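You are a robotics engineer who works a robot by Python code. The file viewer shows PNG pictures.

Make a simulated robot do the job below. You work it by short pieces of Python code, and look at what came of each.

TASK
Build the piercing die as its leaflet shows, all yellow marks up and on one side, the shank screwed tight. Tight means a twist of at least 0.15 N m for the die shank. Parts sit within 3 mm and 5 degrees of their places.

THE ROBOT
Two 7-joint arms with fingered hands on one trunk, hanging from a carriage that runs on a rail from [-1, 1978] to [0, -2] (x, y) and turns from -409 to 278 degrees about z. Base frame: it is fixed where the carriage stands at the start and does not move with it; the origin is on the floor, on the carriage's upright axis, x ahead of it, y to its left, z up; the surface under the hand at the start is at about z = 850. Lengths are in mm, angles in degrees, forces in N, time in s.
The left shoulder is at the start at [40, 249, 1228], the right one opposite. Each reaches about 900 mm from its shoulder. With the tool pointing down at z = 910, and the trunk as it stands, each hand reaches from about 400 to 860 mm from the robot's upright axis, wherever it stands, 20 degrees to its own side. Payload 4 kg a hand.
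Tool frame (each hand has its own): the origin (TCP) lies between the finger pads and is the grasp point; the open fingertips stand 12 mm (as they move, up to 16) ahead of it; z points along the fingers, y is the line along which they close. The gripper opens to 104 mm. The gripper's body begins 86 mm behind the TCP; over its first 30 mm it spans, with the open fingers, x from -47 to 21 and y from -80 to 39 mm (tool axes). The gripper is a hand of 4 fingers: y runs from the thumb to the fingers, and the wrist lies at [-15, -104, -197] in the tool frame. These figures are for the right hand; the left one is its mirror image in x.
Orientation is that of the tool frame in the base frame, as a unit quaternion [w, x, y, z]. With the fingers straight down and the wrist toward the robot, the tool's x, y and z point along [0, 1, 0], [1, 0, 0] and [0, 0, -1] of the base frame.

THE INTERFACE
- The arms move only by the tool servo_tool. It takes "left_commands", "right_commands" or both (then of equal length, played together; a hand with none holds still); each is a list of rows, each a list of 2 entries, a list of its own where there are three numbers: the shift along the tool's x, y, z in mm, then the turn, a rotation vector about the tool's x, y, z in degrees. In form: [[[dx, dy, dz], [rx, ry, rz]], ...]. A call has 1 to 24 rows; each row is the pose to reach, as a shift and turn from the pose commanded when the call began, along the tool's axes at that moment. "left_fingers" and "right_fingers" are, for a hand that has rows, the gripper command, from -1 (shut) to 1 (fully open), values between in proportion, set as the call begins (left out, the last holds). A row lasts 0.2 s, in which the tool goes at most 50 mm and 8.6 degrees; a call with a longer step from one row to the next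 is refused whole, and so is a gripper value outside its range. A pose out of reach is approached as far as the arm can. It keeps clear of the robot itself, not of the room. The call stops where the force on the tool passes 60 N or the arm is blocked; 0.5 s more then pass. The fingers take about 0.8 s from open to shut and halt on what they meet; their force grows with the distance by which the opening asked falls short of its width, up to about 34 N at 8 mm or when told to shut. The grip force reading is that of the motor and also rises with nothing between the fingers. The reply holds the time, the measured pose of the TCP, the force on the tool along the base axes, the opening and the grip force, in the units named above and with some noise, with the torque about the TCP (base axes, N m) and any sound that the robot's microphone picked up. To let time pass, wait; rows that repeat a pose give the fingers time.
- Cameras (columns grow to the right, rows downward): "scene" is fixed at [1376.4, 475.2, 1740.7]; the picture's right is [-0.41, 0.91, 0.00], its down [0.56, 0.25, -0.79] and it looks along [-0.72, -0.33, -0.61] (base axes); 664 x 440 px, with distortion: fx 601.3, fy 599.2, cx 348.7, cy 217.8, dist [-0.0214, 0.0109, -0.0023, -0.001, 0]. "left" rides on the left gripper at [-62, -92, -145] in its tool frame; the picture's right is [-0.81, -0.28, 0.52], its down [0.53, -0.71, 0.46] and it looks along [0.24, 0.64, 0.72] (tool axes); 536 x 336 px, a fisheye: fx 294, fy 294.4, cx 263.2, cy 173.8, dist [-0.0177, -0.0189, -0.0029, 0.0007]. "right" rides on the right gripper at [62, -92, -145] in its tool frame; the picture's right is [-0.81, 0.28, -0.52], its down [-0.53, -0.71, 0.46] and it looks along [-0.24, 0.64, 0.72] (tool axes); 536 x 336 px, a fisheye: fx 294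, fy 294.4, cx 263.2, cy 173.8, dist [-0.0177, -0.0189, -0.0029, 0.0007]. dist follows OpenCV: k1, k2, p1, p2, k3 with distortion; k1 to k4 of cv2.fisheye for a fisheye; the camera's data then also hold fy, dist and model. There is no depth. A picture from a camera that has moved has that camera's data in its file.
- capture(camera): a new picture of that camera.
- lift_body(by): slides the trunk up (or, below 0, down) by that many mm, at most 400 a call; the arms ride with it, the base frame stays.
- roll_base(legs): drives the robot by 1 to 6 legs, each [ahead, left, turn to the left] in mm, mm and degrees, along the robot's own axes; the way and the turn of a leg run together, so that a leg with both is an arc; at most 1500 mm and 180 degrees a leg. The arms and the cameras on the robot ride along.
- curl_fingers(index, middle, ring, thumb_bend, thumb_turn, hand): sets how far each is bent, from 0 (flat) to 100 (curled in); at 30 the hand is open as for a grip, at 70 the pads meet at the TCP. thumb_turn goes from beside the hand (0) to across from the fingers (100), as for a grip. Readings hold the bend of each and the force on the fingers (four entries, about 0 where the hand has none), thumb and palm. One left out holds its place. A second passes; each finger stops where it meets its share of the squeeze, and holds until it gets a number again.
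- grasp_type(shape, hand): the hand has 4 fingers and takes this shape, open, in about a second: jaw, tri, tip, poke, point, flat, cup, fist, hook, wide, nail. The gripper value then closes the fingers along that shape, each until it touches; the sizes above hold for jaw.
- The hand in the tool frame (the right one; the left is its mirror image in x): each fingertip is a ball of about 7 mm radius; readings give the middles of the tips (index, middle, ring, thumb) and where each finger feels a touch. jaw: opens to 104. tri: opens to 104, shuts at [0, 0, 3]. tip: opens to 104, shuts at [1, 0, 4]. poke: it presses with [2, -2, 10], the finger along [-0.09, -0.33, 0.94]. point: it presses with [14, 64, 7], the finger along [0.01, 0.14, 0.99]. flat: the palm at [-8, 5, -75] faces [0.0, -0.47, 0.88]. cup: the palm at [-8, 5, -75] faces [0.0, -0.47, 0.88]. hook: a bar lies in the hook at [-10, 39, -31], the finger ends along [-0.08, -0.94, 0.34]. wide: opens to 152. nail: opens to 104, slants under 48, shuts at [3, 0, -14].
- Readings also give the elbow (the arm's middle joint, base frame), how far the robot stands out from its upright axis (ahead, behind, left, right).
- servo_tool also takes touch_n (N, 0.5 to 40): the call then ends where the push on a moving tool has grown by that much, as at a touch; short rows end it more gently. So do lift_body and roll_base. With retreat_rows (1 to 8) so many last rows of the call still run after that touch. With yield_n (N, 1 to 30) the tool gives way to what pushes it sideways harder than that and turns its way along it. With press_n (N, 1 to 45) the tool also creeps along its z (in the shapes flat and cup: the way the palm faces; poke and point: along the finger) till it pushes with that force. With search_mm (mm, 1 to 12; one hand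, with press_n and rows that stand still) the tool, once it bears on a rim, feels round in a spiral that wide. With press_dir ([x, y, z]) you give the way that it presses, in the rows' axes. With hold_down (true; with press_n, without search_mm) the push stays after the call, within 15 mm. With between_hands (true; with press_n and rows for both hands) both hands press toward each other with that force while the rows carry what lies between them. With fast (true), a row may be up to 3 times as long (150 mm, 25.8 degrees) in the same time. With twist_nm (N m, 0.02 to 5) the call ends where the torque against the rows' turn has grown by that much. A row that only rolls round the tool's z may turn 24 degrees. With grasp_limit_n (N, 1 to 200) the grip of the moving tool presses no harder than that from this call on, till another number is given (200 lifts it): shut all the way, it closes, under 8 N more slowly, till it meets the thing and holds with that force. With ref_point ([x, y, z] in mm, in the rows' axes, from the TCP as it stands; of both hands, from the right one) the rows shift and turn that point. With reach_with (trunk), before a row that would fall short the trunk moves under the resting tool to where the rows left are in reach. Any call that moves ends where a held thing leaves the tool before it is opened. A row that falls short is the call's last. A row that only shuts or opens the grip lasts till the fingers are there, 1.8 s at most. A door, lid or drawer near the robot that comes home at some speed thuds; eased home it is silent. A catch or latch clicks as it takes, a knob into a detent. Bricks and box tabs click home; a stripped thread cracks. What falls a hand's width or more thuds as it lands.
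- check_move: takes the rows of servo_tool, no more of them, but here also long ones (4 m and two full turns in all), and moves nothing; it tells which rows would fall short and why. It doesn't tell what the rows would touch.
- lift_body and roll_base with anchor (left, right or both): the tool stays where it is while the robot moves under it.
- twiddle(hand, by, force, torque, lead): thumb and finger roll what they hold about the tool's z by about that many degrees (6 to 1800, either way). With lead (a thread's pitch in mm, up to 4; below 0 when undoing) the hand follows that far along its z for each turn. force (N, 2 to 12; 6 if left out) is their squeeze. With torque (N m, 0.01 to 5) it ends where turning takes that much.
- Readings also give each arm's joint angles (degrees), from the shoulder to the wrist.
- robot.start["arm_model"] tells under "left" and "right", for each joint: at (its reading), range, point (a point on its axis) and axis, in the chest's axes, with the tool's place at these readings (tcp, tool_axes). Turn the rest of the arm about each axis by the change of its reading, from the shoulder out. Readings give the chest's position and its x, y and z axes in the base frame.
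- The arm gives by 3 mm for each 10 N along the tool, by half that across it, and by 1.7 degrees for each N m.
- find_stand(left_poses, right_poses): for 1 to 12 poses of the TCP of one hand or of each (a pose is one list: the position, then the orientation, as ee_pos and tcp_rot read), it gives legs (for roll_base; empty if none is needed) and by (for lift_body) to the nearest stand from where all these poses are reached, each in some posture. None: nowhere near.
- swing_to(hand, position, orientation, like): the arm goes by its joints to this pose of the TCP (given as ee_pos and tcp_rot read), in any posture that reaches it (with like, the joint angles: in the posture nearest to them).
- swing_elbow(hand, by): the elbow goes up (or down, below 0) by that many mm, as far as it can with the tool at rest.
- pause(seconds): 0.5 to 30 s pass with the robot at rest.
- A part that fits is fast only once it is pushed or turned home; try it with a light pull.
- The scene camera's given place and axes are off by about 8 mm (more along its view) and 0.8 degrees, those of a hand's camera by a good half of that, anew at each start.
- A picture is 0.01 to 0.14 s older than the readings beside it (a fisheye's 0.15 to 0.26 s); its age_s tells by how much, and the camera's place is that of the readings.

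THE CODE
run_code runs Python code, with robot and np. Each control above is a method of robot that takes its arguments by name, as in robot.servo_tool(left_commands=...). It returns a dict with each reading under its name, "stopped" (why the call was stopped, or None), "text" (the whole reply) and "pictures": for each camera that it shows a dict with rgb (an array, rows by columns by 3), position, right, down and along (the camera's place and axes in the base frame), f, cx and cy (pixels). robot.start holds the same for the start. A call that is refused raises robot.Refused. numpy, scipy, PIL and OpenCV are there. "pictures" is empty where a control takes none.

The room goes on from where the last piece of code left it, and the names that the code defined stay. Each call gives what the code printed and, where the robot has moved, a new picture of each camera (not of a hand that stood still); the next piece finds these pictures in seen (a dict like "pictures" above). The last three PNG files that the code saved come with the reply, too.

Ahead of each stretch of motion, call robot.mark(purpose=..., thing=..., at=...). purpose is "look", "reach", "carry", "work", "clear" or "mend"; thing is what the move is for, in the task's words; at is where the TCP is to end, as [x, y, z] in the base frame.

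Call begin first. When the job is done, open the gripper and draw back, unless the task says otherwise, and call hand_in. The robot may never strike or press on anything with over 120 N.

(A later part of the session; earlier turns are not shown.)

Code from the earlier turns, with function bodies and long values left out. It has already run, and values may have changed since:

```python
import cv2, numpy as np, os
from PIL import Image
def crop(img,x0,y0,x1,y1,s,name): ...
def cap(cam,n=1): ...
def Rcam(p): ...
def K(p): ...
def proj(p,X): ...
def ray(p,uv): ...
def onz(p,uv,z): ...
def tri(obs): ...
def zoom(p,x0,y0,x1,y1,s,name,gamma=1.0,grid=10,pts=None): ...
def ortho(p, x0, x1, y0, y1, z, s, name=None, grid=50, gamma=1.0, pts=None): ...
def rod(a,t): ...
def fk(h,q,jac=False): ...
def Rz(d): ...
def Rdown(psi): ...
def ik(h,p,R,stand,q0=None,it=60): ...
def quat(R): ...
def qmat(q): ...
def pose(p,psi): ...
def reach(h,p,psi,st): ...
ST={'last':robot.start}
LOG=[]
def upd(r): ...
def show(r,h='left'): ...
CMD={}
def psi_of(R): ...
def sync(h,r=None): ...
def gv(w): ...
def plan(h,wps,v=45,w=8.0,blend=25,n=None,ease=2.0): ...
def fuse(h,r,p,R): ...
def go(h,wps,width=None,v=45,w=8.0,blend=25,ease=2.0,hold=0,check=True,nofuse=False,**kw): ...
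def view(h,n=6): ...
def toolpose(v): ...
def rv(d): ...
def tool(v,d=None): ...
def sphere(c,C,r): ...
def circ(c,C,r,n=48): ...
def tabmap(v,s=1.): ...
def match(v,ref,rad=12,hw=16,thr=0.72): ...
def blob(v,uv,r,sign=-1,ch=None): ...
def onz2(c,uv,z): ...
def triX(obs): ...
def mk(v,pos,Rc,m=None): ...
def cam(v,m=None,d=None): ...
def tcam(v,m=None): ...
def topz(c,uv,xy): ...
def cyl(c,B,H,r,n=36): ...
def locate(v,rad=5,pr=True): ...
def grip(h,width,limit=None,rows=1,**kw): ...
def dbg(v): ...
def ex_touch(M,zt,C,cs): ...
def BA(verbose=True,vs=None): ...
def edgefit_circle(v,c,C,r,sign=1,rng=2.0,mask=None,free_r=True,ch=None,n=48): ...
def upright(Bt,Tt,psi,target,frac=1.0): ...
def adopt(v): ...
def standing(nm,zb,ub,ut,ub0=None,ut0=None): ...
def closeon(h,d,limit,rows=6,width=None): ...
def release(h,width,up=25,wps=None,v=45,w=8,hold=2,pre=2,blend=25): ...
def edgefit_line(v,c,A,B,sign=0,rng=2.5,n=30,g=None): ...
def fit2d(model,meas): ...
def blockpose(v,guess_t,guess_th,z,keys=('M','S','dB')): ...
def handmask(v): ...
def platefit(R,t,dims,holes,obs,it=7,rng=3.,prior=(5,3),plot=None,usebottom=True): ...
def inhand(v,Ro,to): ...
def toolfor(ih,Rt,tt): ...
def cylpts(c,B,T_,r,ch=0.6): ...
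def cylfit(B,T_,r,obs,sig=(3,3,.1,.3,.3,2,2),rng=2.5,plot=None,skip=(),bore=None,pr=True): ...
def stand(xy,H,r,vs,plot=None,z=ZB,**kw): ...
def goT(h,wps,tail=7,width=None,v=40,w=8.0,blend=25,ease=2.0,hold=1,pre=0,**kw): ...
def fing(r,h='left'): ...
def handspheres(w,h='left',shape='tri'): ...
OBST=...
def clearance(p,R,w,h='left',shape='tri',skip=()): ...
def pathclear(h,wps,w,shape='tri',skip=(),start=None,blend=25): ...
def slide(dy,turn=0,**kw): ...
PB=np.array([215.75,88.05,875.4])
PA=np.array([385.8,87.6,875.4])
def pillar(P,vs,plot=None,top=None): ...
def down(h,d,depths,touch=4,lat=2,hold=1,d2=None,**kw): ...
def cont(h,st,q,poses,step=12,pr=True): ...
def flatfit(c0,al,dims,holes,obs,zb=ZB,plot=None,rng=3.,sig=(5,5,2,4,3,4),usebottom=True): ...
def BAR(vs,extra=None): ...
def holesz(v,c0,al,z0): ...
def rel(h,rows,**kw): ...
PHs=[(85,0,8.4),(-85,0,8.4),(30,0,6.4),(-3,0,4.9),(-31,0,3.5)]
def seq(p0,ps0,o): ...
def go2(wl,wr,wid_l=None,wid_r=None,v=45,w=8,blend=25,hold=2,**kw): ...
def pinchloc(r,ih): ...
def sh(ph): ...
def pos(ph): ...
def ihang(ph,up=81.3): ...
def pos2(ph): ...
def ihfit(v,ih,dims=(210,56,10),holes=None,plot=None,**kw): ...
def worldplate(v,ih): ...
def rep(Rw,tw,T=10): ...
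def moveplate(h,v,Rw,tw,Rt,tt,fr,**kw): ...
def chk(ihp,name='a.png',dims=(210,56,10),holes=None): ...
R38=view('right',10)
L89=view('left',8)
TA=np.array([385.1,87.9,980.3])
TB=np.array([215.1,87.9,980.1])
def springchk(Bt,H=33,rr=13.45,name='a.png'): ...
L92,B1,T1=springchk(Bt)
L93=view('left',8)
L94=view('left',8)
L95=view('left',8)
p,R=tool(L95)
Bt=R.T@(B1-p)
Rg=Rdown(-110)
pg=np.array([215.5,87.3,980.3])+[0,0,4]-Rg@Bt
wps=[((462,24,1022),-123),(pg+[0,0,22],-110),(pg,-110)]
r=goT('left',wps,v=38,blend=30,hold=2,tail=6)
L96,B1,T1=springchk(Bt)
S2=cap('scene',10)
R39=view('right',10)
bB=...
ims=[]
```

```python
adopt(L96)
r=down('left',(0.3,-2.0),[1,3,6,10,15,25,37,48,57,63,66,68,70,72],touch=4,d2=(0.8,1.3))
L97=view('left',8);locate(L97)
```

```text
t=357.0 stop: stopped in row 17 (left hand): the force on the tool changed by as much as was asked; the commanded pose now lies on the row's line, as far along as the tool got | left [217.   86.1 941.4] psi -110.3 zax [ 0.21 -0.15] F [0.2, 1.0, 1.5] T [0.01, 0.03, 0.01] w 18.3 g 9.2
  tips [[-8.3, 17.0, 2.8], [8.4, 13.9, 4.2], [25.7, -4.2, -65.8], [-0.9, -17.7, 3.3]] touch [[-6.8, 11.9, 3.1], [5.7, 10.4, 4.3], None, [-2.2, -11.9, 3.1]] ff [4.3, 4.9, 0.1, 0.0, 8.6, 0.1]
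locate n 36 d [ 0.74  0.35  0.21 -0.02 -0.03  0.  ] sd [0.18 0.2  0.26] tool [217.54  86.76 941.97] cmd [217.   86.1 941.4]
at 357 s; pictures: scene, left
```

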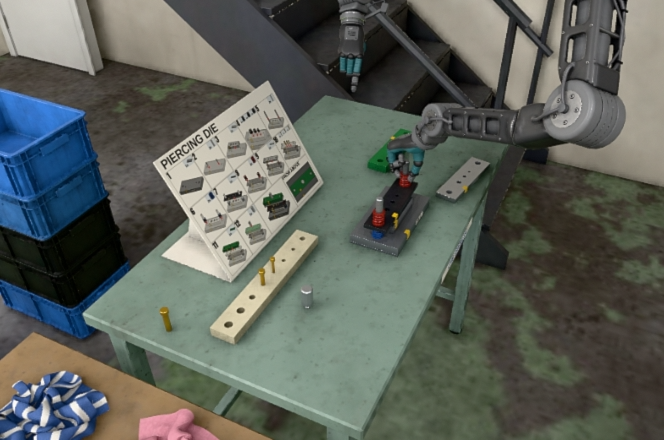

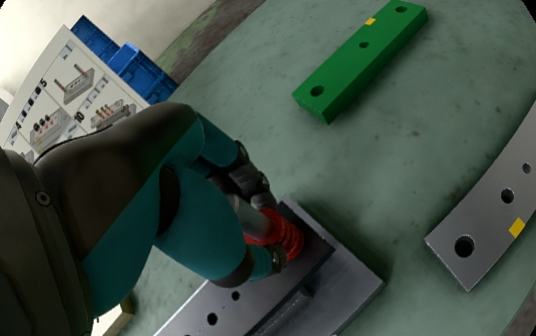

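```python
adopt(L97)
xp=flatfit((49.1,195.3),-10,(210,56,14),PHs,[(L96,cam(L96),1),(L92,cam(L92),1),(L97,cam(L97),1)],sig=(5,5,2,.5,.5,.5))
robot.mark(purpose='clear',thing='second red spring',at=[217,87,1010])
Rg=Rdown(xp[2]-90)
wps=[((62,186,1000),-101),((xp[0],xp[1],880),Rg),((xp[0],xp[1],870),Rg)]
print(pathclear('left',[(CMD['left']['p']+[0,0,68],None)]+wps,70,blend=22))
r=release('left',72,up=68,wps=wps,v=34,hold=2,pre=2,blend=22);fing(r)
L98=view('left',8);locate(L98)
ih98=ihfit(L98,inhand(L98,Rz(xp[2]),np.r_[xp[:2],864.5]),dims=(210,56,14),plot='a.png')
```

```text
flat n [193, 254, 151] c [ 48.76 195.47] al -9.94 dims [206.77  55.84  13.83] sd [0.08 0.03 0.03 0.24 0.07 0.15]
{'pilB': 12}
t=361.5 stop: None | left [ 48.5 194.4 869.6] psi -99.9 zax [ 0.11 -0.01] F [-0.2, -0.3, -0.1] T [0.01, 0.0, -0.02] w 72.0 g 0.0
  tips [[-8.8, 42.8, 3.9], [9.5, 43.0, 3.5], [25.0, -6.6, -55.0], [0.3, -43.3, 3.3]] touch None ff [0.0, 0.0, 0.0, 0.0, 0.0, 0.0]
few matches 2
fit n [246] medres 0.14 t [-0.08  0.45  5.45] rot [-179.51   -0.23   -0.17] sd [0.05 0.06 0.1  0.12 0.07 0.04]
   in hand t [-0.08  0.45  5.45] tilt [0.11 0.49] yaw 0.14
at 362 s; pictures: scene, left, a.png
```

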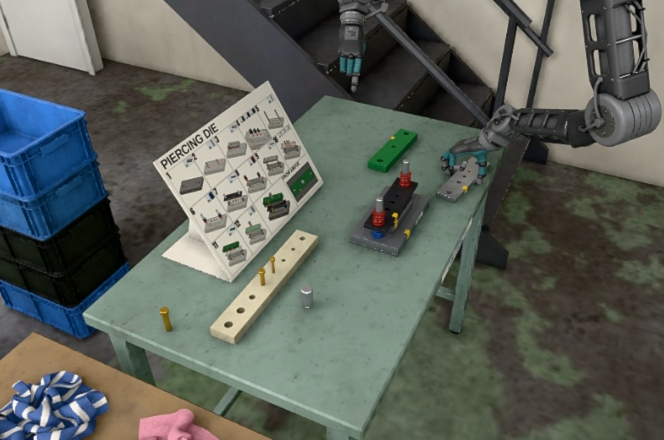

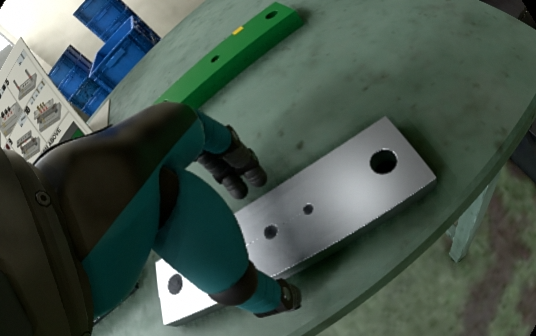

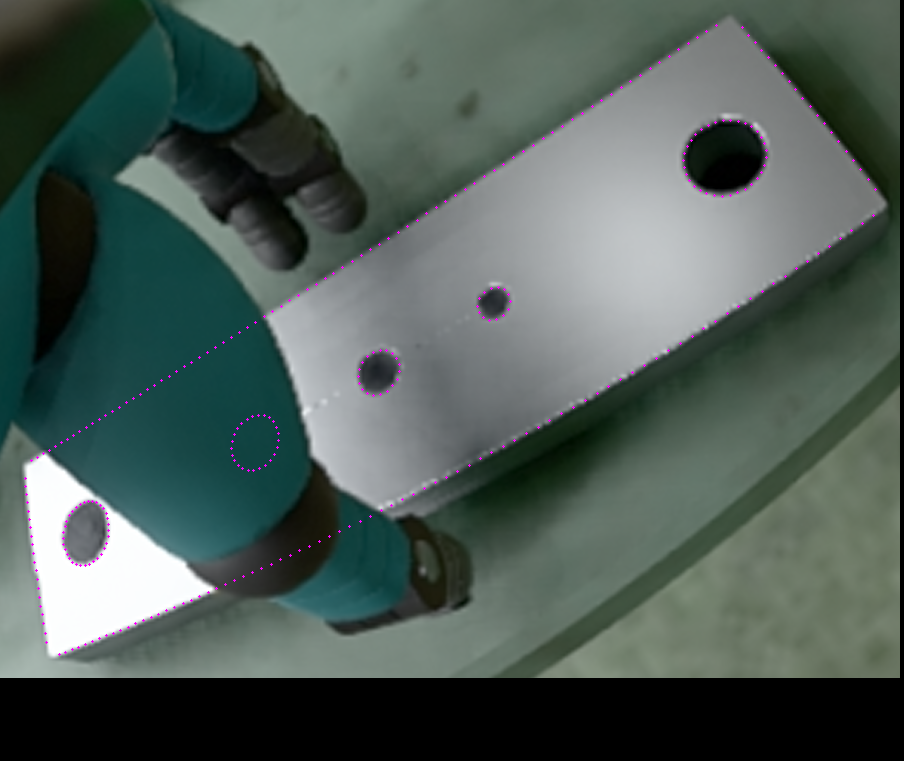

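```python
robot.mark(purpose='reach',thing='punch plate',at=[49,195,863])
r=rel('left',[((0,0.6,z),(0,0,0)) for z in (2.5,5,6.3,6.7)])
r=rel('left',[((0,0,0),(0,0,0))]*5,left_fingers=-1.,grasp_limit_n=12)
if not r['stopped'] and r['left_grasp_force']>8:
    r=rel('left',[((0,0,1),(0,0,0))]+[((0,0,2),(0,0,0))]*3,left_fingers=-1.,grasp_limit_n=25)
L99=view('left',8)
ih99=ihfit(L99,(ih98[0],ih98[1]-[0,0.6,6.7]),dims=(210,56,14))
for i in (0,1,3): print(ih99[0].T@(np.array(r['left_touch'][i])-ih99[1]))
```

```text
t=362.5 stop: None | left [ 47.6 194.2 863. ] psi -99.9 zax [ 0.23 -0.02] F [0.5, 0.3, -0.8] T [0.02, -0.01, -0.03] w 72.0 g 0.1
  tips [[-8.8, 42.8, 3.9], [9.5, 43.0, 3.5], [25.0, -6.6, -55.0], [0.3, -43.3, 3.3]] touch None ff [0.0, 0.0, 0.0, 0.1, 0.0, 0.0]
t=364.9 stop: None | left [ 49.1 194.5 862.7] psi -99.9 zax [ 0.22 -0.13] F [-1.0, -1.6, -0.3] T [-0.03, 0.0, 0.01] w 49.8 g 12.0
  tips [[-8.4, 32.5, 4.3], [9.3, 31.4, 3.9], [25.2, -4.3, -64.8], [0.0, -34.2, 3.2]] touch [[-9.0, 27.0, 3.5], [8.9, 27.3, 4.1], None, [0.2, -29.3, 3.1]] ff [6.1, 6.1, 0.0, 0.0, 10.6, 0.0]
t=365.8 stop: None | left [ 49.1 194.2 862.3] psi -99.8 zax [ 0.22 -0.13] F [1.9, -1.0, 5.5] T [-0.01, -0.01, 0.11] w 45.5 g 25.1
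  tips [[-9.3, 30.4, 3.5], [7.8, 31.3, 4.4], [25.2, -3.7, -65.0], [-0.7, -32.8, 3.3]] touch [[-9.0, 26.9, 4.4], [7.8, 27.2, 4.5], None, [-0.5, -28.9, 2.7]] ff [13.3, 12.4, 0.0, 0.1, 25.2, 0.1]
fit n [250] medres 0.14 t [-0.01 -0.73 -1.21] rot [-179.35   -0.45   -0.51] sd [0.05 0.05 0.08 0.11 0.06 0.04]
   in hand t [-0.01 -0.73 -1.21] tilt [0.32 0.65] yaw 0.29
[ -8.82 -27.74  -5.35]
[  7.98 -27.96  -5.35]
[-0.61 28.12 -4.23]
at 366 s; pictures: scene, left
```

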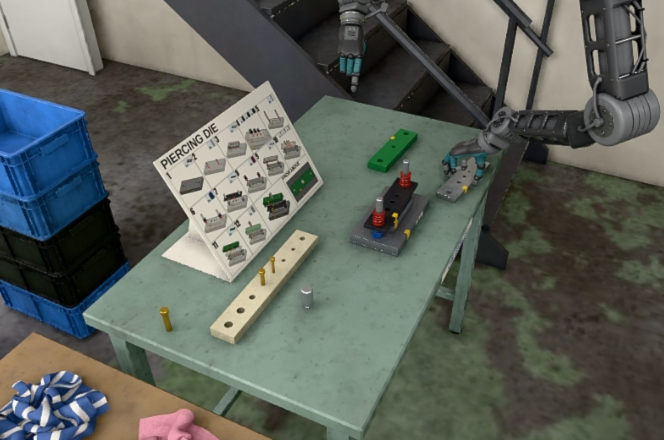

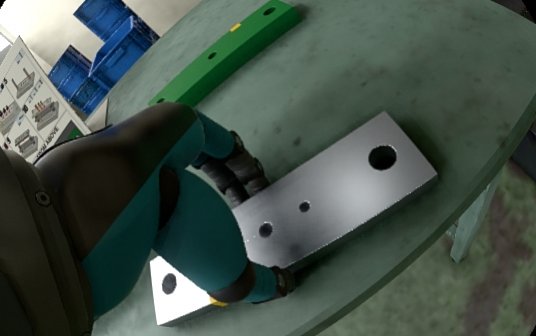

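```python
robot.mark(purpose='carry',thing='punch plate',at=[301,88,958])
r=rel('left',[((0,0,-z),(0,0,0)) for z in (1.5,3.5,5.5,8,11,15,18,20,20,20)])
L100=view('left',8)
ih100=ihfit(L100,ih99,dims=(210,56,14))
if r.get('left_touch'):
    for i in (0,1,3): print(ih100[0].T@(np.array(r['left_touch'][i])-ih100[1]))
```

```text
t=368.1 stop: None | left [ 47.5 195.6 880.8] psi -99.9 zax [ 0.23 -0.02] F [0.0, -0.2, -12.6] T [-0.02, -0.02, 0.01] w 43.7 g 25.1
  tips [[-9.3, 30.4, 3.5], [7.8, 31.3, 4.4], [25.2, -3.7, -65.0], [-0.7, -32.8, 3.3]] touch [[-8.5, 27.2, 3.7], [7.4, 26.8, 3.5], None, [0.0, -28.8, 3.4]] ff [12.0, 11.7, 0.0, 0.0, 23.9, 0.0]
fit n [247] medres 0.18 t [-0.21 -1.    0.2 ] rot [-179.63   -1.88   -1.21] sd [0.05 0.06 0.1  0.13 0.07 0.04]
   in hand t [-0.21 -1.    0.2 ] tilt [0.77 0.37] yaw 1.20
[ -7.66 -28.39  -3.43]
[  8.23 -27.66  -3.02]
[-0.33 27.78 -3.38]
at 368 s; pictures: scene, left
```

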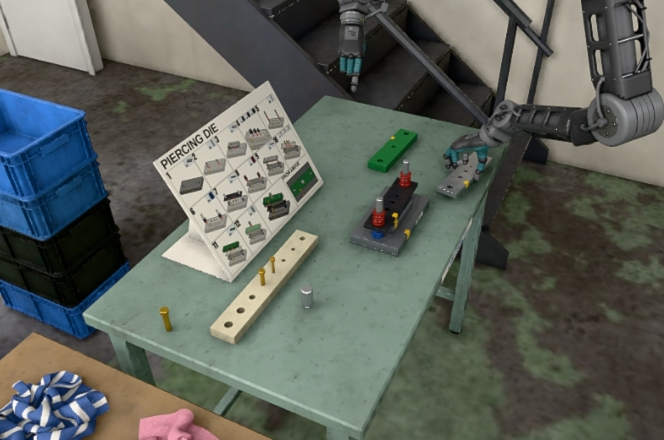

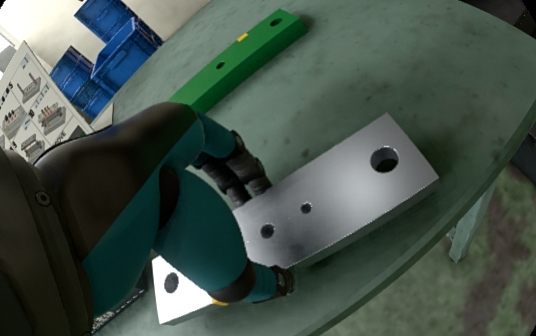

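```python
S2=cap('scene',10);R40=view('right',10);locate(R40)
for P_,T_ in ((PA,TA),(PB,np.array([215.2,86.3,980.3]))):
    b_=cylfit(np.r_[(P_[:2]+2*T_[:2])/3,946],T_,7.9,[(v,cam(v)) for v in (S2,R40)],sig=(1,1,.05,.3,.3,.3,.1),skip=(0,))
sync('left')
pt,Rt=toolfor(ih100,Rz(0.3),(300.2,87.4,999.5));print(pt,Rt)
wps=[((54,182,985),-99),((110,152,1018),-96),(pt+[0,0,16],Rt),(pt,Rt)]
rows,_,_=plan('left',wps,v=20.5,w=5,blend=35,ease=3);print(len(rows))
r=go('left',wps,v=20.5,w=5,blend=35,ease=3,hold=24-len(rows),nofuse=True);fing(r)
TB=np.array([215.2,86.5,980.3])
L101,ih101,Rw,tw=chk(ih100,dims=(210,56,14))
```

```text
locate n 52 d [-0.05  0.38  1.28 -0.01 -0.04 -0.  ] sd [0.24 0.26 0.3 ] tool [  19.09 -139.2  1063.2 ] cmd [  20. -140. 1060.]
cyl n [34, 34] B [381.56  86.76 945.99] T [381.3   86.81 977.45] r 7.42 len 31.46 sd [0.41 0.24 0.05 0.3  0.28 0.26 0.15]
cyl n [32, 34] B [215.97  86.72 946.01] T [215.75  86.13 980.69] r 7.73 len 34.69 sd [0.36 0.25 0.05 0.29 0.26 0.24 0.12]
[300.43  86.4  999.71] [[ 1.    0.03  0.01]
 [ 0.03 -1.   -0.01]
 [ 0.01  0.01 -1.  ]]
22
t=373.0 stop: None | left [299.4  85.1 997.3] psi -88.6 zax [0.46 0.01] F [0.2, -0.3, -11.3] T [-0.03, -0.03, 0.0] w 42.7 g 24.6
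  tips [[-9.3, 30.4, 3.5], [7.8, 31.3, 4.4], [25.2, -3.7, -65.0], [-0.7, -32.8, 3.3]] touch [[-10.0, 26.5, 4.6], [7.8, 26.4, 4.1], None, [0.2, -28.7, 3.4]] ff [12.3, 11.9, 0.1, 0.0, 24.3, 0.0]
locate n 43 d [ 1.7   0.58  0.39 -0.01  0.04  0.03] sd [0.22 0.26 0.32] tool [301.3   85.75 997.72] cmd [300.43  86.4  999.71]
fit n [249] medres 0.25 t [-0.42 -0.79  1.01] rot [-179.92   -0.34   -0.53] sd [0.06 0.06 0.1  0.14 0.08 0.05]
   in hand t [-0.42 -0.79  1.01] tilt [0.33 0.08] yaw 0.22
centre [300.87  86.53 996.71] yaw 1.23 tilt [-0.13  0.07] holeA [385.88  88.34 982.89] holeB [215.92  84.68 982.53]
at 373 s; pictures: scene, left, a.png
```

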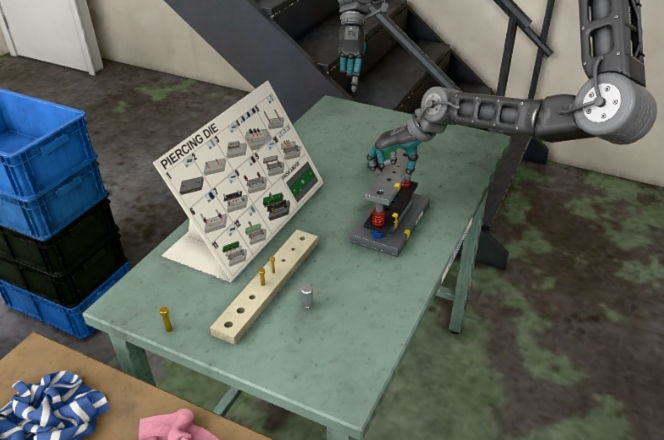

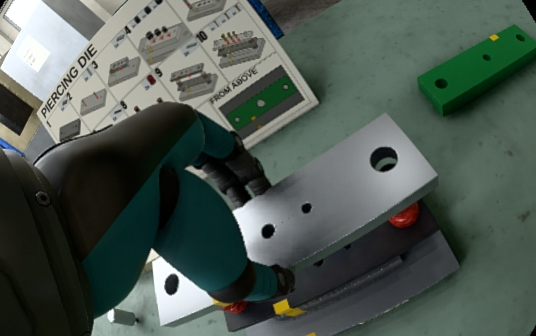

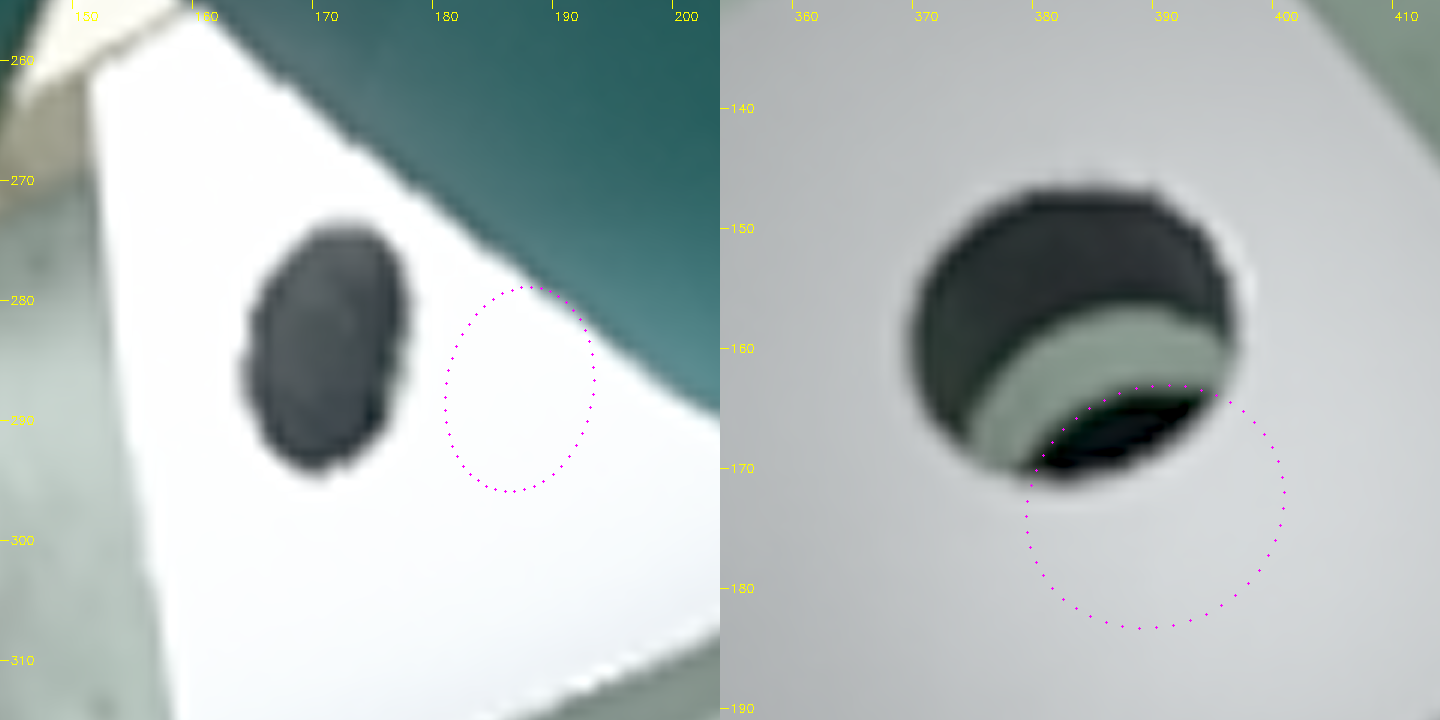

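```python
adopt(L101)
r=moveplate('left',L101,Rz(0.6),tw,Rz(0.0),tw+[-0.7,0.7,0],[(0.6,.3),(1,.6),(1,.6),(1,.6),(1,.6)])
L102,ih102,Rw,tw=chk(ih101,dims=(210,56,14))
```

```text
t=374.1 stop: None | left [300.7  85.8 998.3] psi -89.2 zax [0.57 0.  ] F [0.7, 0.3, -13.0] T [0.03, 0.01, -0.01] w 42.7 g 25.2
  tips [[-9.3, 30.4, 3.5], [7.8, 31.3, 4.4], [25.2, -3.7, -65.0], [-0.7, -32.8, 3.3]] touch [[-9.4, 27.4, 4.5], [7.7, 27.3, 4.4], None, [0.3, -29.7, 3.6]] ff [12.4, 11.8, 0.0, 0.0, 24.3, 0.0]
locate n 43 d [ 0.67  0.33 -0.5  -0.03  0.07  0.01] sd [0.23 0.26 0.33] tool [300.38  86.29 997.68] cmd [300.59  86.45 997.12]
fit n [249] medres 0.25 t [-0.38 -0.82  0.98] rot [-179.95   -0.44   -1.1 ] sd [0.06 0.06 0.1  0.14 0.08 0.05]
   in hand t [-0.38 -0.82  0.98] tilt [0.7  0.05] yaw 0.28
centre [300.    87.1  996.69] yaw 0.63 tilt [0.22 0.13] holeA [384.94  88.01 982.36] holeB [214.95  86.13 983.02]
at 374 s; pictures: scene, a.png
```

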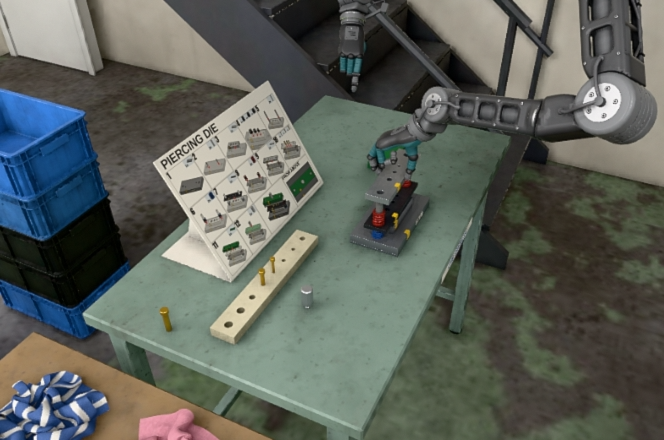

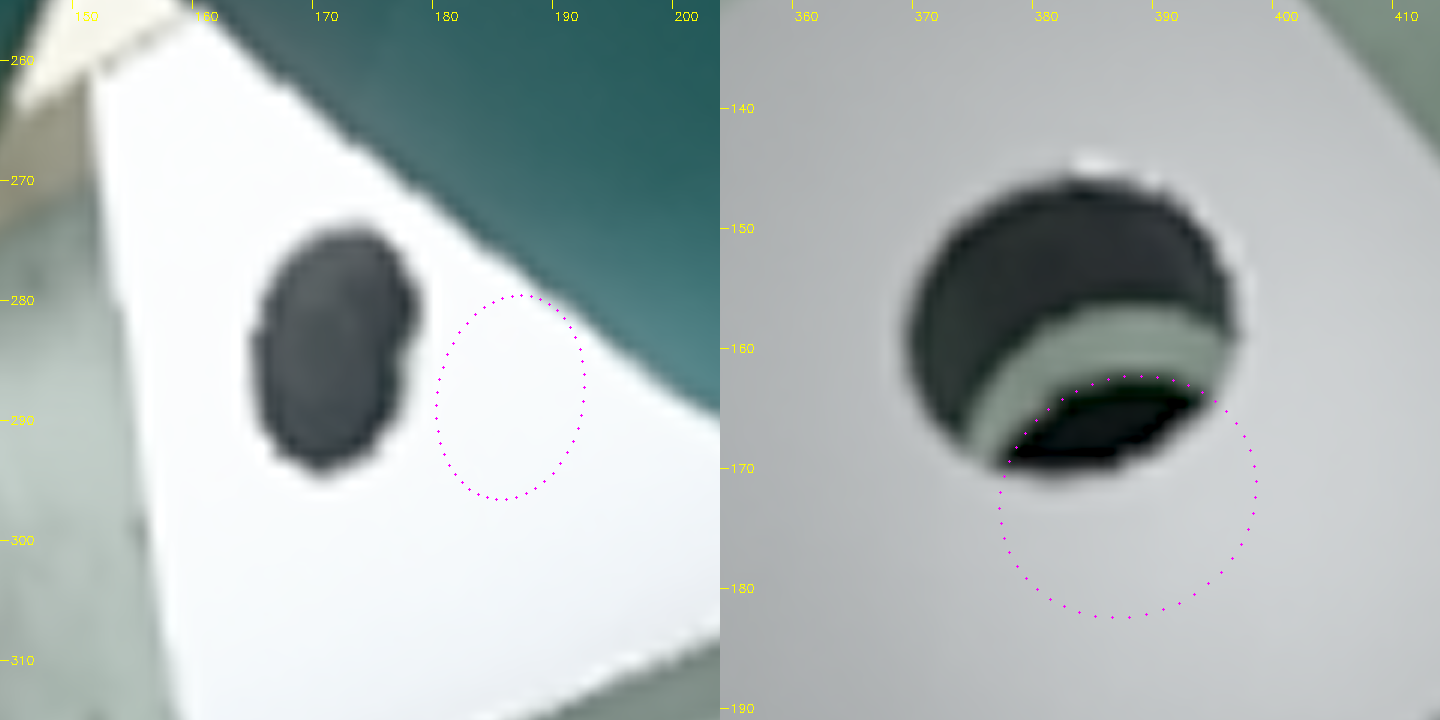

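```python
adopt(L102)
r=down('left',(0,0),[1.2,2.4,3.6,5,6.5,8.5],touch=5,lat=0,hold=2,d2=(0.3,0.1))
L103,ih103,Rw,tw=chk(ih102,dims=(210,56,14))
```

```text
t=375.9 stop: None | left [299.4  86.9 987.7] psi -89.2 zax [0.57 0.  ] F [-0.3, -0.5, -11.6] T [-0.05, -0.03, -0.05] w 42.7 g 25.9
  tips [[-9.3, 30.4, 3.5], [7.8, 31.3, 4.4], [25.2, -3.7, -65.0], [-0.7, -32.8, 3.3]] touch [[-8.8, 27.4, 3.8], [8.5, 26.5, 4.3], None, [-0.1, -28.7, 2.3]] ff [12.3, 11.8, 0.0, 0.0, 24.4, 0.0]
locate n 53 d [ 0.85  0.19 -0.23 -0.03  0.08  0.06] sd [0.21 0.24 0.26] tool [300.93  86.27 988.78] cmd [300.68  86.39 989.18]
fit n [249] medres 0.24 t [-0.33 -0.82  1.03] rot [-179.9    -0.6    -1.45] sd [0.05 0.06 0.09 0.14 0.07 0.04]
   in hand t [-0.33 -0.82  1.03] tilt [0.92 0.09] yaw 0.38
centre [300.6   87.08 987.74] yaw 0.58 tilt [0.39 0.04] holeA [385.5   87.93 973.16] holeB [215.51  86.22 974.32]
at 376 s; pictures: scene, left, a.png
```

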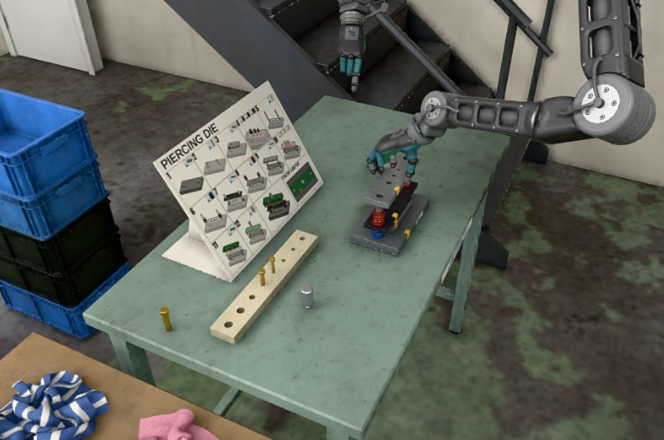

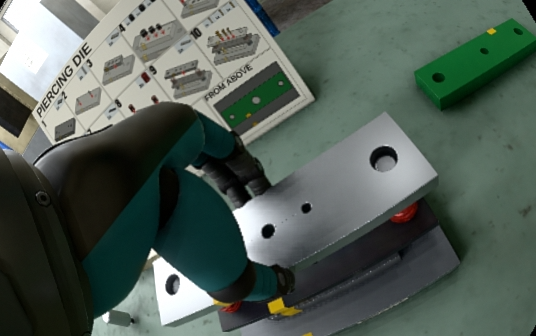

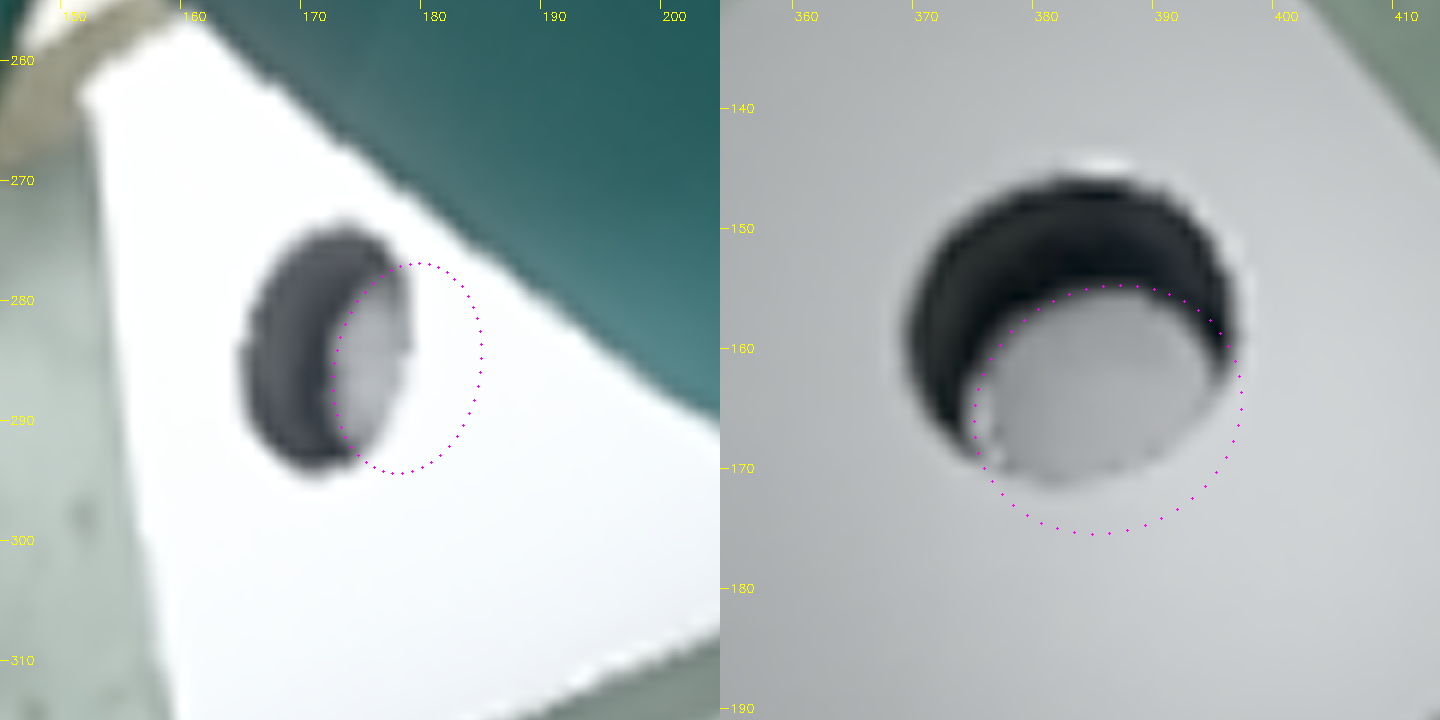

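```python
adopt(L103)
r=moveplate('left',L103,Rz(0.5),tw,Rz(0.0),tw+[0,0.7,0],[(z/33,z) for z in (4,9,14,19,23,26,28,30,31.5,33,34.5,36)],touch_n=10)
L104=view('left',8);locate(L104);ih104=ihfit(L104,ih103,dims=(210,56,14));rep(*worldplate(L104,ih104),14)
```

```text
t=379.0 stop: stopped in row 12 (left hand): the force on the tool changed by as much as was asked; the commanded pose now lies on the row's line, as far along as the tool got | left [299.8  87.4 959.1] psi -89.4 zax [0.69 0.  ] F [-0.3, 0.4, -8.7] T [0.03, -0.01, 0.04] w 42.9 g 24.9
  tips [[-9.3, 30.4, 3.5], [7.8, 31.3, 4.4], [25.2, -3.7, -65.0], [-0.7, -32.8, 3.3]] touch [[-8.9, 27.7, 4.1], [8.0, 27.4, 4.5], None, [0.6, -29.3, 3.4]] ff [12.0, 12.4, 0.0, 0.0, 24.9, 0.0]
locate n 56 d [ 0.56  0.94  0.16 -0.02  0.06  0.02] sd [0.21 0.18 0.17] tool [300.74  87.57 959.62] cmd [299.8  87.4 959.1]
fit n [233] medres 0.25 t [-0.07 -0.91  0.9 ] rot [-179.98   -0.91   -1.02] sd [0.05 0.06 0.09 0.15 0.08 0.05]
   in hand t [-0.07 -0.91  0.9 ] tilt [0.65 0.02] yaw 0.58
centre [300.67  88.48 958.72] yaw -0.03 tilt [0.06 0.01] holeA [385.66  88.43 944.62] holeB [215.66  88.52 944.81]
at 379 s; pictures: scene, left
```

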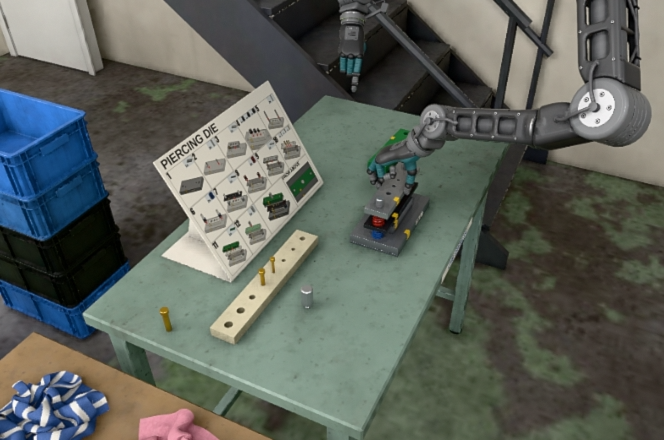

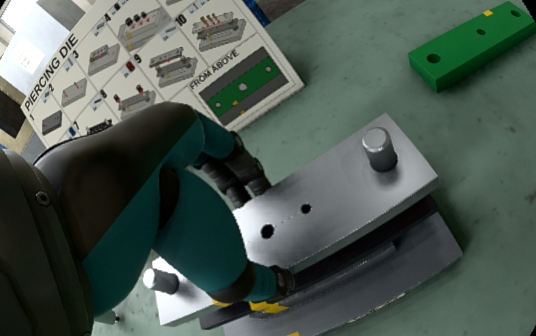

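```python
r=ST['last'];ql=np.array(r['left_joint angles']);print(ql,r['right_elbow'],r['stands out'],r['chest position'],r['trunk travel left (down, up)'])
for e in LOG:
    pass
prev=None
for e in LOG:
    k=(round(e['robot x, y, heading'][1]/5)*5,round(e['robot x, y, heading'][2]),round(e['chest position'][2]/10)*10)
    if k!=prev: print(e['time'],e['robot x, y, heading'],e['chest position'][2],e['left_ee_pos'],e['right_ee_pos'],e['right_elbow']);prev=k
best=[]
for y0 in (0,40,80,120,160):
  for hd in (-80,-65,-50,-35):
    for cz in (1400,1476,1535):
        st=(y0,hd,cz);w=[]
        for P_,ps in (((808,-181,905),-50),((635,-66,910),-70),((593,-66,910),-70),((330,88,1030),-100),((269,88,1030),-100),((269,88,960),-100)):
            q,e,m,_=ik('left',P_,Rdown(ps),st,ql);w.append(m if e<2 else -e)
        best.append((min(w),st,np.round(w)))
for b in sorted(best,key=lambda b:-b[0])[:10]: print(b)
```

```text
[  9.6  48.4 -66.4 110.4   4.9 -38.   37.6] [-380.2, -140.7, 1427.2] [388.0, 94.0, 549.0, 631.0] [0.2, 264.4, 1534.1] [-656.0, 107.0]
2.4 [-1.2, 2.9, -0.0] 1377.6 [568.0, 219.9, 1328.9] [561.2, -318.2, 1292.4] [240.6, -469.1, 1248.5]
7.9 [0.6, 412.6, -65.2] 1379.0 [437.4, -8.9, 1329.7] [-51.9, -230.7, 1293.1] [-323.6, -3.5, 1246.5]
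106.4 [1.0, 279.7, -65.2] 1377.2 [297.0, -42.6, 934.1] [-52.5, -363.6, 1292.8] [-325.2, -135.2, 1247.5]
114.3 [1.0, 279.3, -65.2] 1475.3 [696.7, -148.8, 966.7] [-52.5, -364.2, 1392.0] [-322.9, -136.0, 1348.7]
153.1 [1.0, 279.3, -65.2] 1474.0 [387.9, 86.5, 991.9] [-52.1, -363.6, 1393.9] [-323.6, -136.1, 1347.6]
172.7 [1.0, 279.3, -65.2] 1476.4 [382.7, 88.6, 1006.7] [-52.0, -363.5, 1393.7] [-322.3, -134.8, 1349.3]
186.8 [1.4, 34.7, -65.3] 1475.4 [702.0, -208.6, 960.0] [-55.3, -611.6, 1394.2] [-325.5, -384.6, 1346.5]
191.6 [1.4, 34.2, -65.3] 1474.6 [698.6, -205.8, 968.3] [-54.8, -612.8, 1393.8] [-325.5, -384.6, 1346.5]
194.5 [-1.1, 262.1, -51.0] 1476.1 [736.7, 210.7, 968.6] [110.0, -373.1, 1392.9] [-210.4, -220.7, 1348.4]
271.2 [-1.1, 262.1, -51.0] 1534.8 [518.2, 50.4, 1088.2] [46.6, -23.9, 944.6] [-374.5, 2.4, 1292.4]
309.5 [-1.1, 262.0, -51.0] 1535.1 [66.0, 132.9, 897.5] [18.3, -140.1, 1061.6] [-380.2, -140.7, 1427.2]
324.4 [-1.1, 262.1, -51.0] 1534.9 [300.4, 88.8, 911.0] [18.2, -139.2, 1061.9] [-380.2, -140.7, 1427.2]
328.4 [-1.1, 262.1, -51.0] 1535.2 [331.7, 205.3, 896.8] [18.6, -139.5, 1062.0] [-380.2, -140.7, 1427.2]
329.8 [-1.1, 262.0, -51.0] 1534.3 [329.8, 204.6, 879.8] [18.5, -139.6, 1062.1] [-380.2, -140.7, 1427.2]
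(np.float64(12.76697935108593), (40, -80, 1535), array([20., 17., 13., 17., 14., 27.]))
(np.float64(2.5646301149655812), (0, -65, 1476), array([40., 32., 26.,  6.,  3., 15.]))
(np.float64(1.0882311266964848), (80, -80, 1476), array([40.,  3., 17.,  4.,  1., 13.]))
(np.float64(0.0), (40, -65, 1476), array([33., 56., 48.,  4.,  0., 12.]))
(np.float64(-7.9510005943116235), (80, -80, 1535), array([-8., 24., 20., 14., 11., 25.]))
(np.float64(-12.029653154394506), (120, -80, 1476), array([ 30.,  14.,  31.,   2., -12.,  11.]))
(np.float64(-13.711686876618739), (40, -80, 1476), array([ 48., -14.,   8.,   7.,   4.,  16.]))
(np.float64(-15.333937082654607), (0, -65, 1535), array([-15.,  49.,  41.,  16.,  13.,  26.]))
(np.float64(-18.361323769786882), (80, -65, 1476), array([ 18.,  58.,  50.,   2., -18.,  11.]))
(np.float64(-24.609567705386844), (0, -50, 1476), array([-25.,  59.,  54.,   5.,   0.,  13.]))
at 379 s; pictures: none, as the robot has not moved
```

```python
robot.mark(purpose='work',thing='punch plate',at=[301,88,955])
r=rel('left',[((0,0,z),(0,0,0)) for z in (3,6,9,11.5,13.5,13.5,13.5)])
L105=view('left',8);locate(L105);ih105=ihfit(L105,(ih104[0],ih104[1]-[0,0,3]),dims=(210,56,14),plot='a.png');rep(*worldplate(L105,ih105),14)
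```

```text
t=380.6 stop: None | left [299.6  83.7 956.5] psi -89.7 zax [ 0.69 -0.57] F [0.8, 3.7, 12.8] T [0.01, -0.01, 0.05] w 43.2 g 24.9
  tips [[-9.9, 29.7, 3.5], [7.5, 30.1, 3.0], [25.2, -3.7, -65.0], [0.8, -35.5, 2.0]] touch [[-9.0, 25.0, 3.3], [8.2, 25.1, 3.2], None, [0.6, -30.7, 2.9]] ff [11.5, 11.1, 0.0, 0.0, 27.1, 0.0]
locate n 53 d [ 1.2   0.66  0.11 -0.01  0.11  0.05] sd [0.2  0.18 0.17] tool [300.88  84.38 957.03] cmd [299.96  87.4  945.6 ]
fit n [233] medres 0.23 t [-0.1  -2.37 -1.66] rot [-178.78   -1.17   -0.73] sd [0.05 0.06 0.09 0.14 0.07 0.04]
   in hand t [-0.1  -2.37 -1.66] tilt [0.46 1.22] yaw 0.74
centre [300.74  86.77 958.66] yaw -0.29 tilt [ 0.06 -0.61] holeA [385.72  86.48 944.57] holeB [215.73  87.35 944.76]
at 381 s; pictures: scene, left, a.png
```

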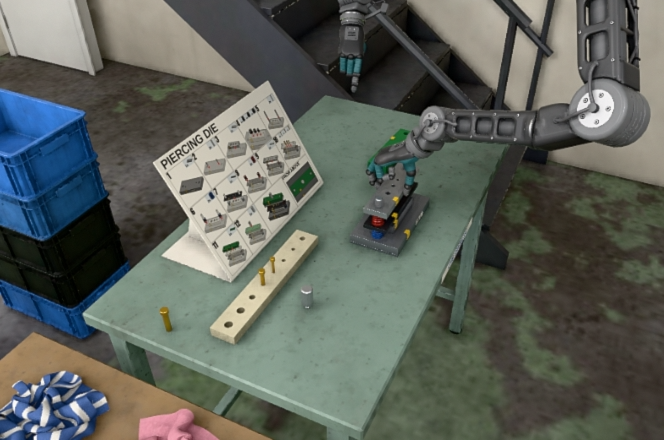

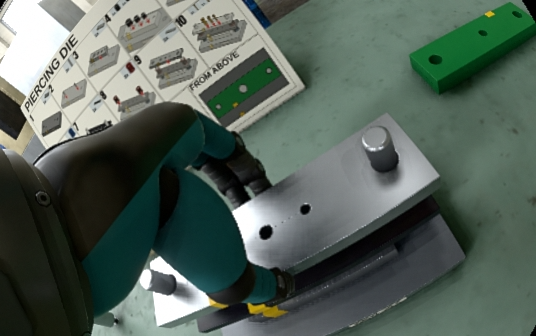

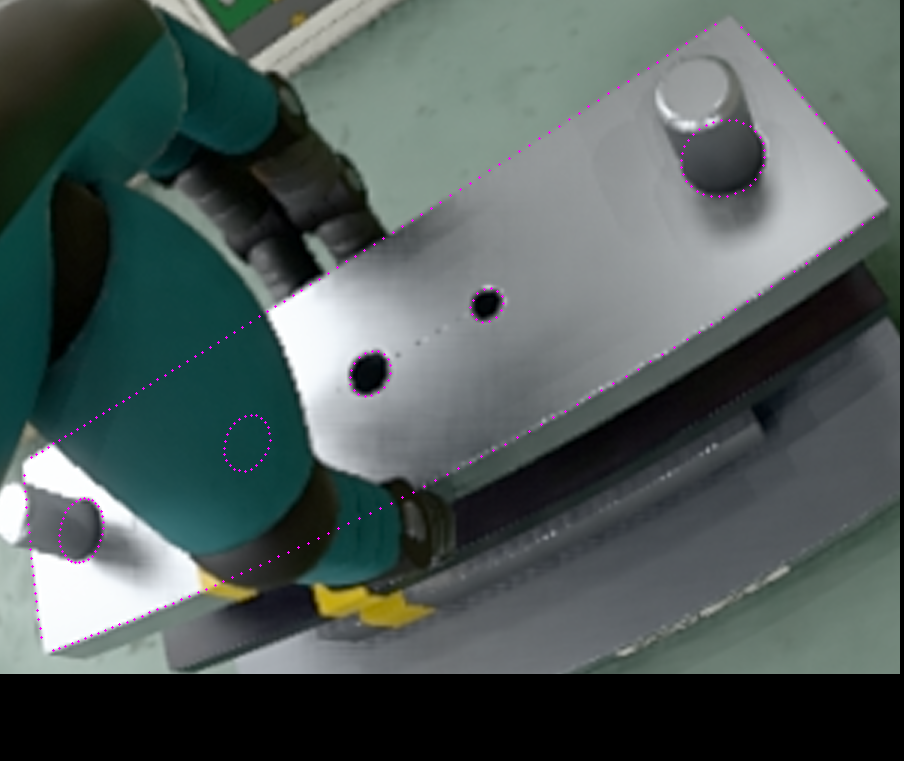

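```python
r=rel('left',[((0,-z*0.4,z),(0,0,0)) for z in (3,5.5,7,7,7)])
L106=view('left',8);locate(L106);ih106=ihfit(L106,(ih105[0],ih105[1]-[0,0,1.5]),dims=(210,56,14));rep(*worldplate(L106,ih106),14)
```

```text
t=381.7 stop: None | left [301.2  85.  950. ] psi -89.7 zax [ 0.69 -0.91] F [-1.3, 2.5, 14.8] T [-0.03, -0.02, 0.0] w 43.3 g 24.7
  tips [[-9.7, 29.6, 3.9], [8.8, 30.6, 3.3], [25.2, -3.7, -65.0], [0.0, -34.9, 2.9]] touch [[-10.7, 24.9, 4.8], [9.5, 25.8, 2.4], None, [0.0, -29.9, 2.4]] ff [12.5, 12.3, 0.0, 0.1, 26.2, 0.0]
locate n 53 d [ 0.13 -0.11 -0.54 -0.04  0.08  0.04] sd [0.2  0.19 0.18] tool [301.02  84.94 950.34] cmd [300.02  90.2  938.6 ]
fit n [195] medres 0.34 t [-0.11 -1.57 -6.73] rot [-177.95   -1.82   -2.99] sd [0.08 0.09 0.17 0.2  0.17 0.08]
   in hand t [-0.11 -1.57 -6.73] tilt [1.9  2.03] yaw 1.14
centre [300.84  86.62 957.03] yaw -0.78 tilt [ 1.43 -1.03] holeA [385.46  85.71 940.9 ] holeB [215.53  88.03 945.19]
at 382 s; pictures: scene, left
```

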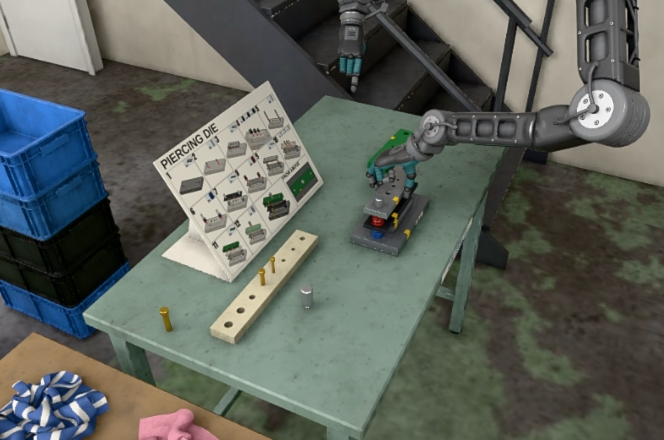

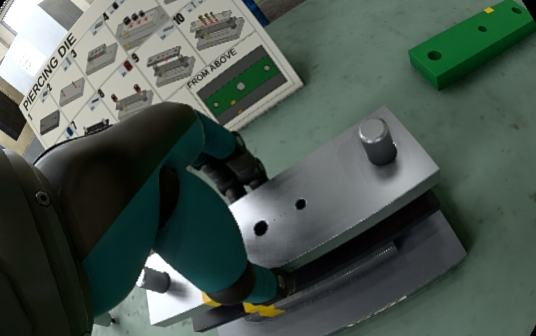

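```python
best=[]
q0=np.array([35,40,-60,80,40,-50,-20.])
def marg(h,P_,pss,st,q0=q0):
    out=[]
    for ps in pss:
        q,e,m,_=ik(h,P_,Rdown(ps),st,q0,it=40);out.append((m if e<2 else -e,ps))
    return max(out)
for y0 in (0,40,80):
  for hd in (-72,-62,-51):
    for cz in (1490,1535):
        st=(y0,hd,cz)
        w=[marg('left',(808,-181,903),(-30,-45),st),marg('left',(635,-66,908),(-60,),st),marg('left',(330,88,1022),(-90,-130,-170),st),marg('left',(269,88,1022),(-90,-130,-170),st)]
        best.append((min(a for a,_ in w),st,[(round(a),b) for a,b in w]))
for b in sorted(best,key=lambda b:-b[0])[:8]: print(b)
for cz in (1440,1476,1535):
    st=(262,-51,cz);print(cz,[marg('left',P_,pss,st) for P_,pss in (((635,-66,908),(-45,-60,-75)),((593,-66,908),(-45,-60,-75)),((634,36,895),(-45,-60,-75)),((269,88,1022),(-90,-60)))])
```

```text
(np.float64(16.104788086582545), (0, -72, 1535), [(33, -30), (24, -60), (20, -170), (16, -90)])
(np.float64(13.627405411738465), (40, -72, 1535), [(22, -30), (33, -60), (19, -170), (14, -130)])
(np.float64(8.402209708362193), (0, -72, 1490), [(50, -30), (10, -60), (12, -170), (8, -90)])
(np.float64(6.7412028638178185), (40, -62, 1490), [(30, -30), (54, -60), (13, -170), (7, -170)])
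(np.float64(6.494397431970754), (0, -62, 1490), [(39, -30), (43, -60), (13, -170), (6, -170)])
(np.float64(5.834069414315934), (80, -72, 1490), [(36, -30), (35, -60), (12, -170), (6, -170)])
(np.float64(5.698383985064538), (40, -72, 1490), [(44, -30), (21, -60), (11, -170), (6, -130)])
(np.float64(-2.881610447274482), (0, -62, 1535), [(-3, -30), (51, -60), (20, -170), (14, -170)])
1440 [(np.float64(52.88970038167807), -60), (np.float64(55.690293953621676), -75), (np.float64(68.82099666992968), -75), (np.float64(6.180446605845447), -90)]
1476 [(np.float64(48.67253792210977), -60), (np.float64(51.970031477376104), -75), (np.float64(63.49516068192069), -60), (np.float64(11.397179530754073), -90)]
1535 [(np.float64(29.251248248483762), -45), (np.float64(41.45918682253376), -60), (np.float64(52.60480788364792), -45), (np.float64(20.889282526294224), -90)]
at 382 s; pictures: none, as the robot has not moved
```

```python
robot.mark(purpose='clear',thing='punch plate',at=[301,87,1005])
CMD['left']['p']=np.array([301.,87.,948.]);CMD['left']['R']=Rdown(-89.4)
# commanded pose is about 10 mm lower and 3 mm aside of that (the arm's give)
off=np.array([300.02,90.2,938.6])
CMD['left']['p']=off.copy()
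wps=[((301,87,950),None),((301,87,1004),None),((420,20,1012),-75),((590,-64,965),-60),((593.5,-66.5,932),-60)]
print(pathclear('left',wps,66,blend=25))
rows,pe,Re=plan('left',wps,v=36,blend=25,ease=3.5);print(len(rows),np.round([r_[0] for r_ in rows[:6]]))
r=go('left',wps,width=70,v=36,blend=25,ease=3.5,hold=2,nofuse=True,grasp_limit_n=200);fing(r)
L107=view('left',8);locate(L107)
zoom(L107,200,170,340,300,7,'a.png',gamma=.7);
```

```text
{'punchM': 20, 'punchS': 29, 'pilA': 18, 'leaflet': 48}
16 [[  0.   1.  -5.]
 [  1.   3. -19.]
 [  1.   3. -42.]
 [ 17.  13. -66.]
 [ 46.  29. -68.]
 [ 75.  46. -70.]]
t=385.4 stop: None | left [595.1 -68.8 934.7] psi -60.1 zax [ 0.67 -0.3 ] F [0.2, 0.0, 0.4] T [-0.01, 0.04, 0.0] w 70.3 g 0.2
  tips [[-8.9, 42.2, 3.5], [7.5, 41.5, 3.8], [25.4, -7.1, -56.6], [0.2, -42.5, 2.4]] touch None ff [0.0, 0.1, 0.0, 0.1, 0.0, 0.0]
locate n 11 d [-0.64 -0.41 -0.21 -0.   -0.01  0.  ] sd [0.72 0.31 0.61] tool [594.41 -68.98 935.37] cmd [593.5 -66.5 932. ]
at 385 s; pictures: scene, left, a.png
```

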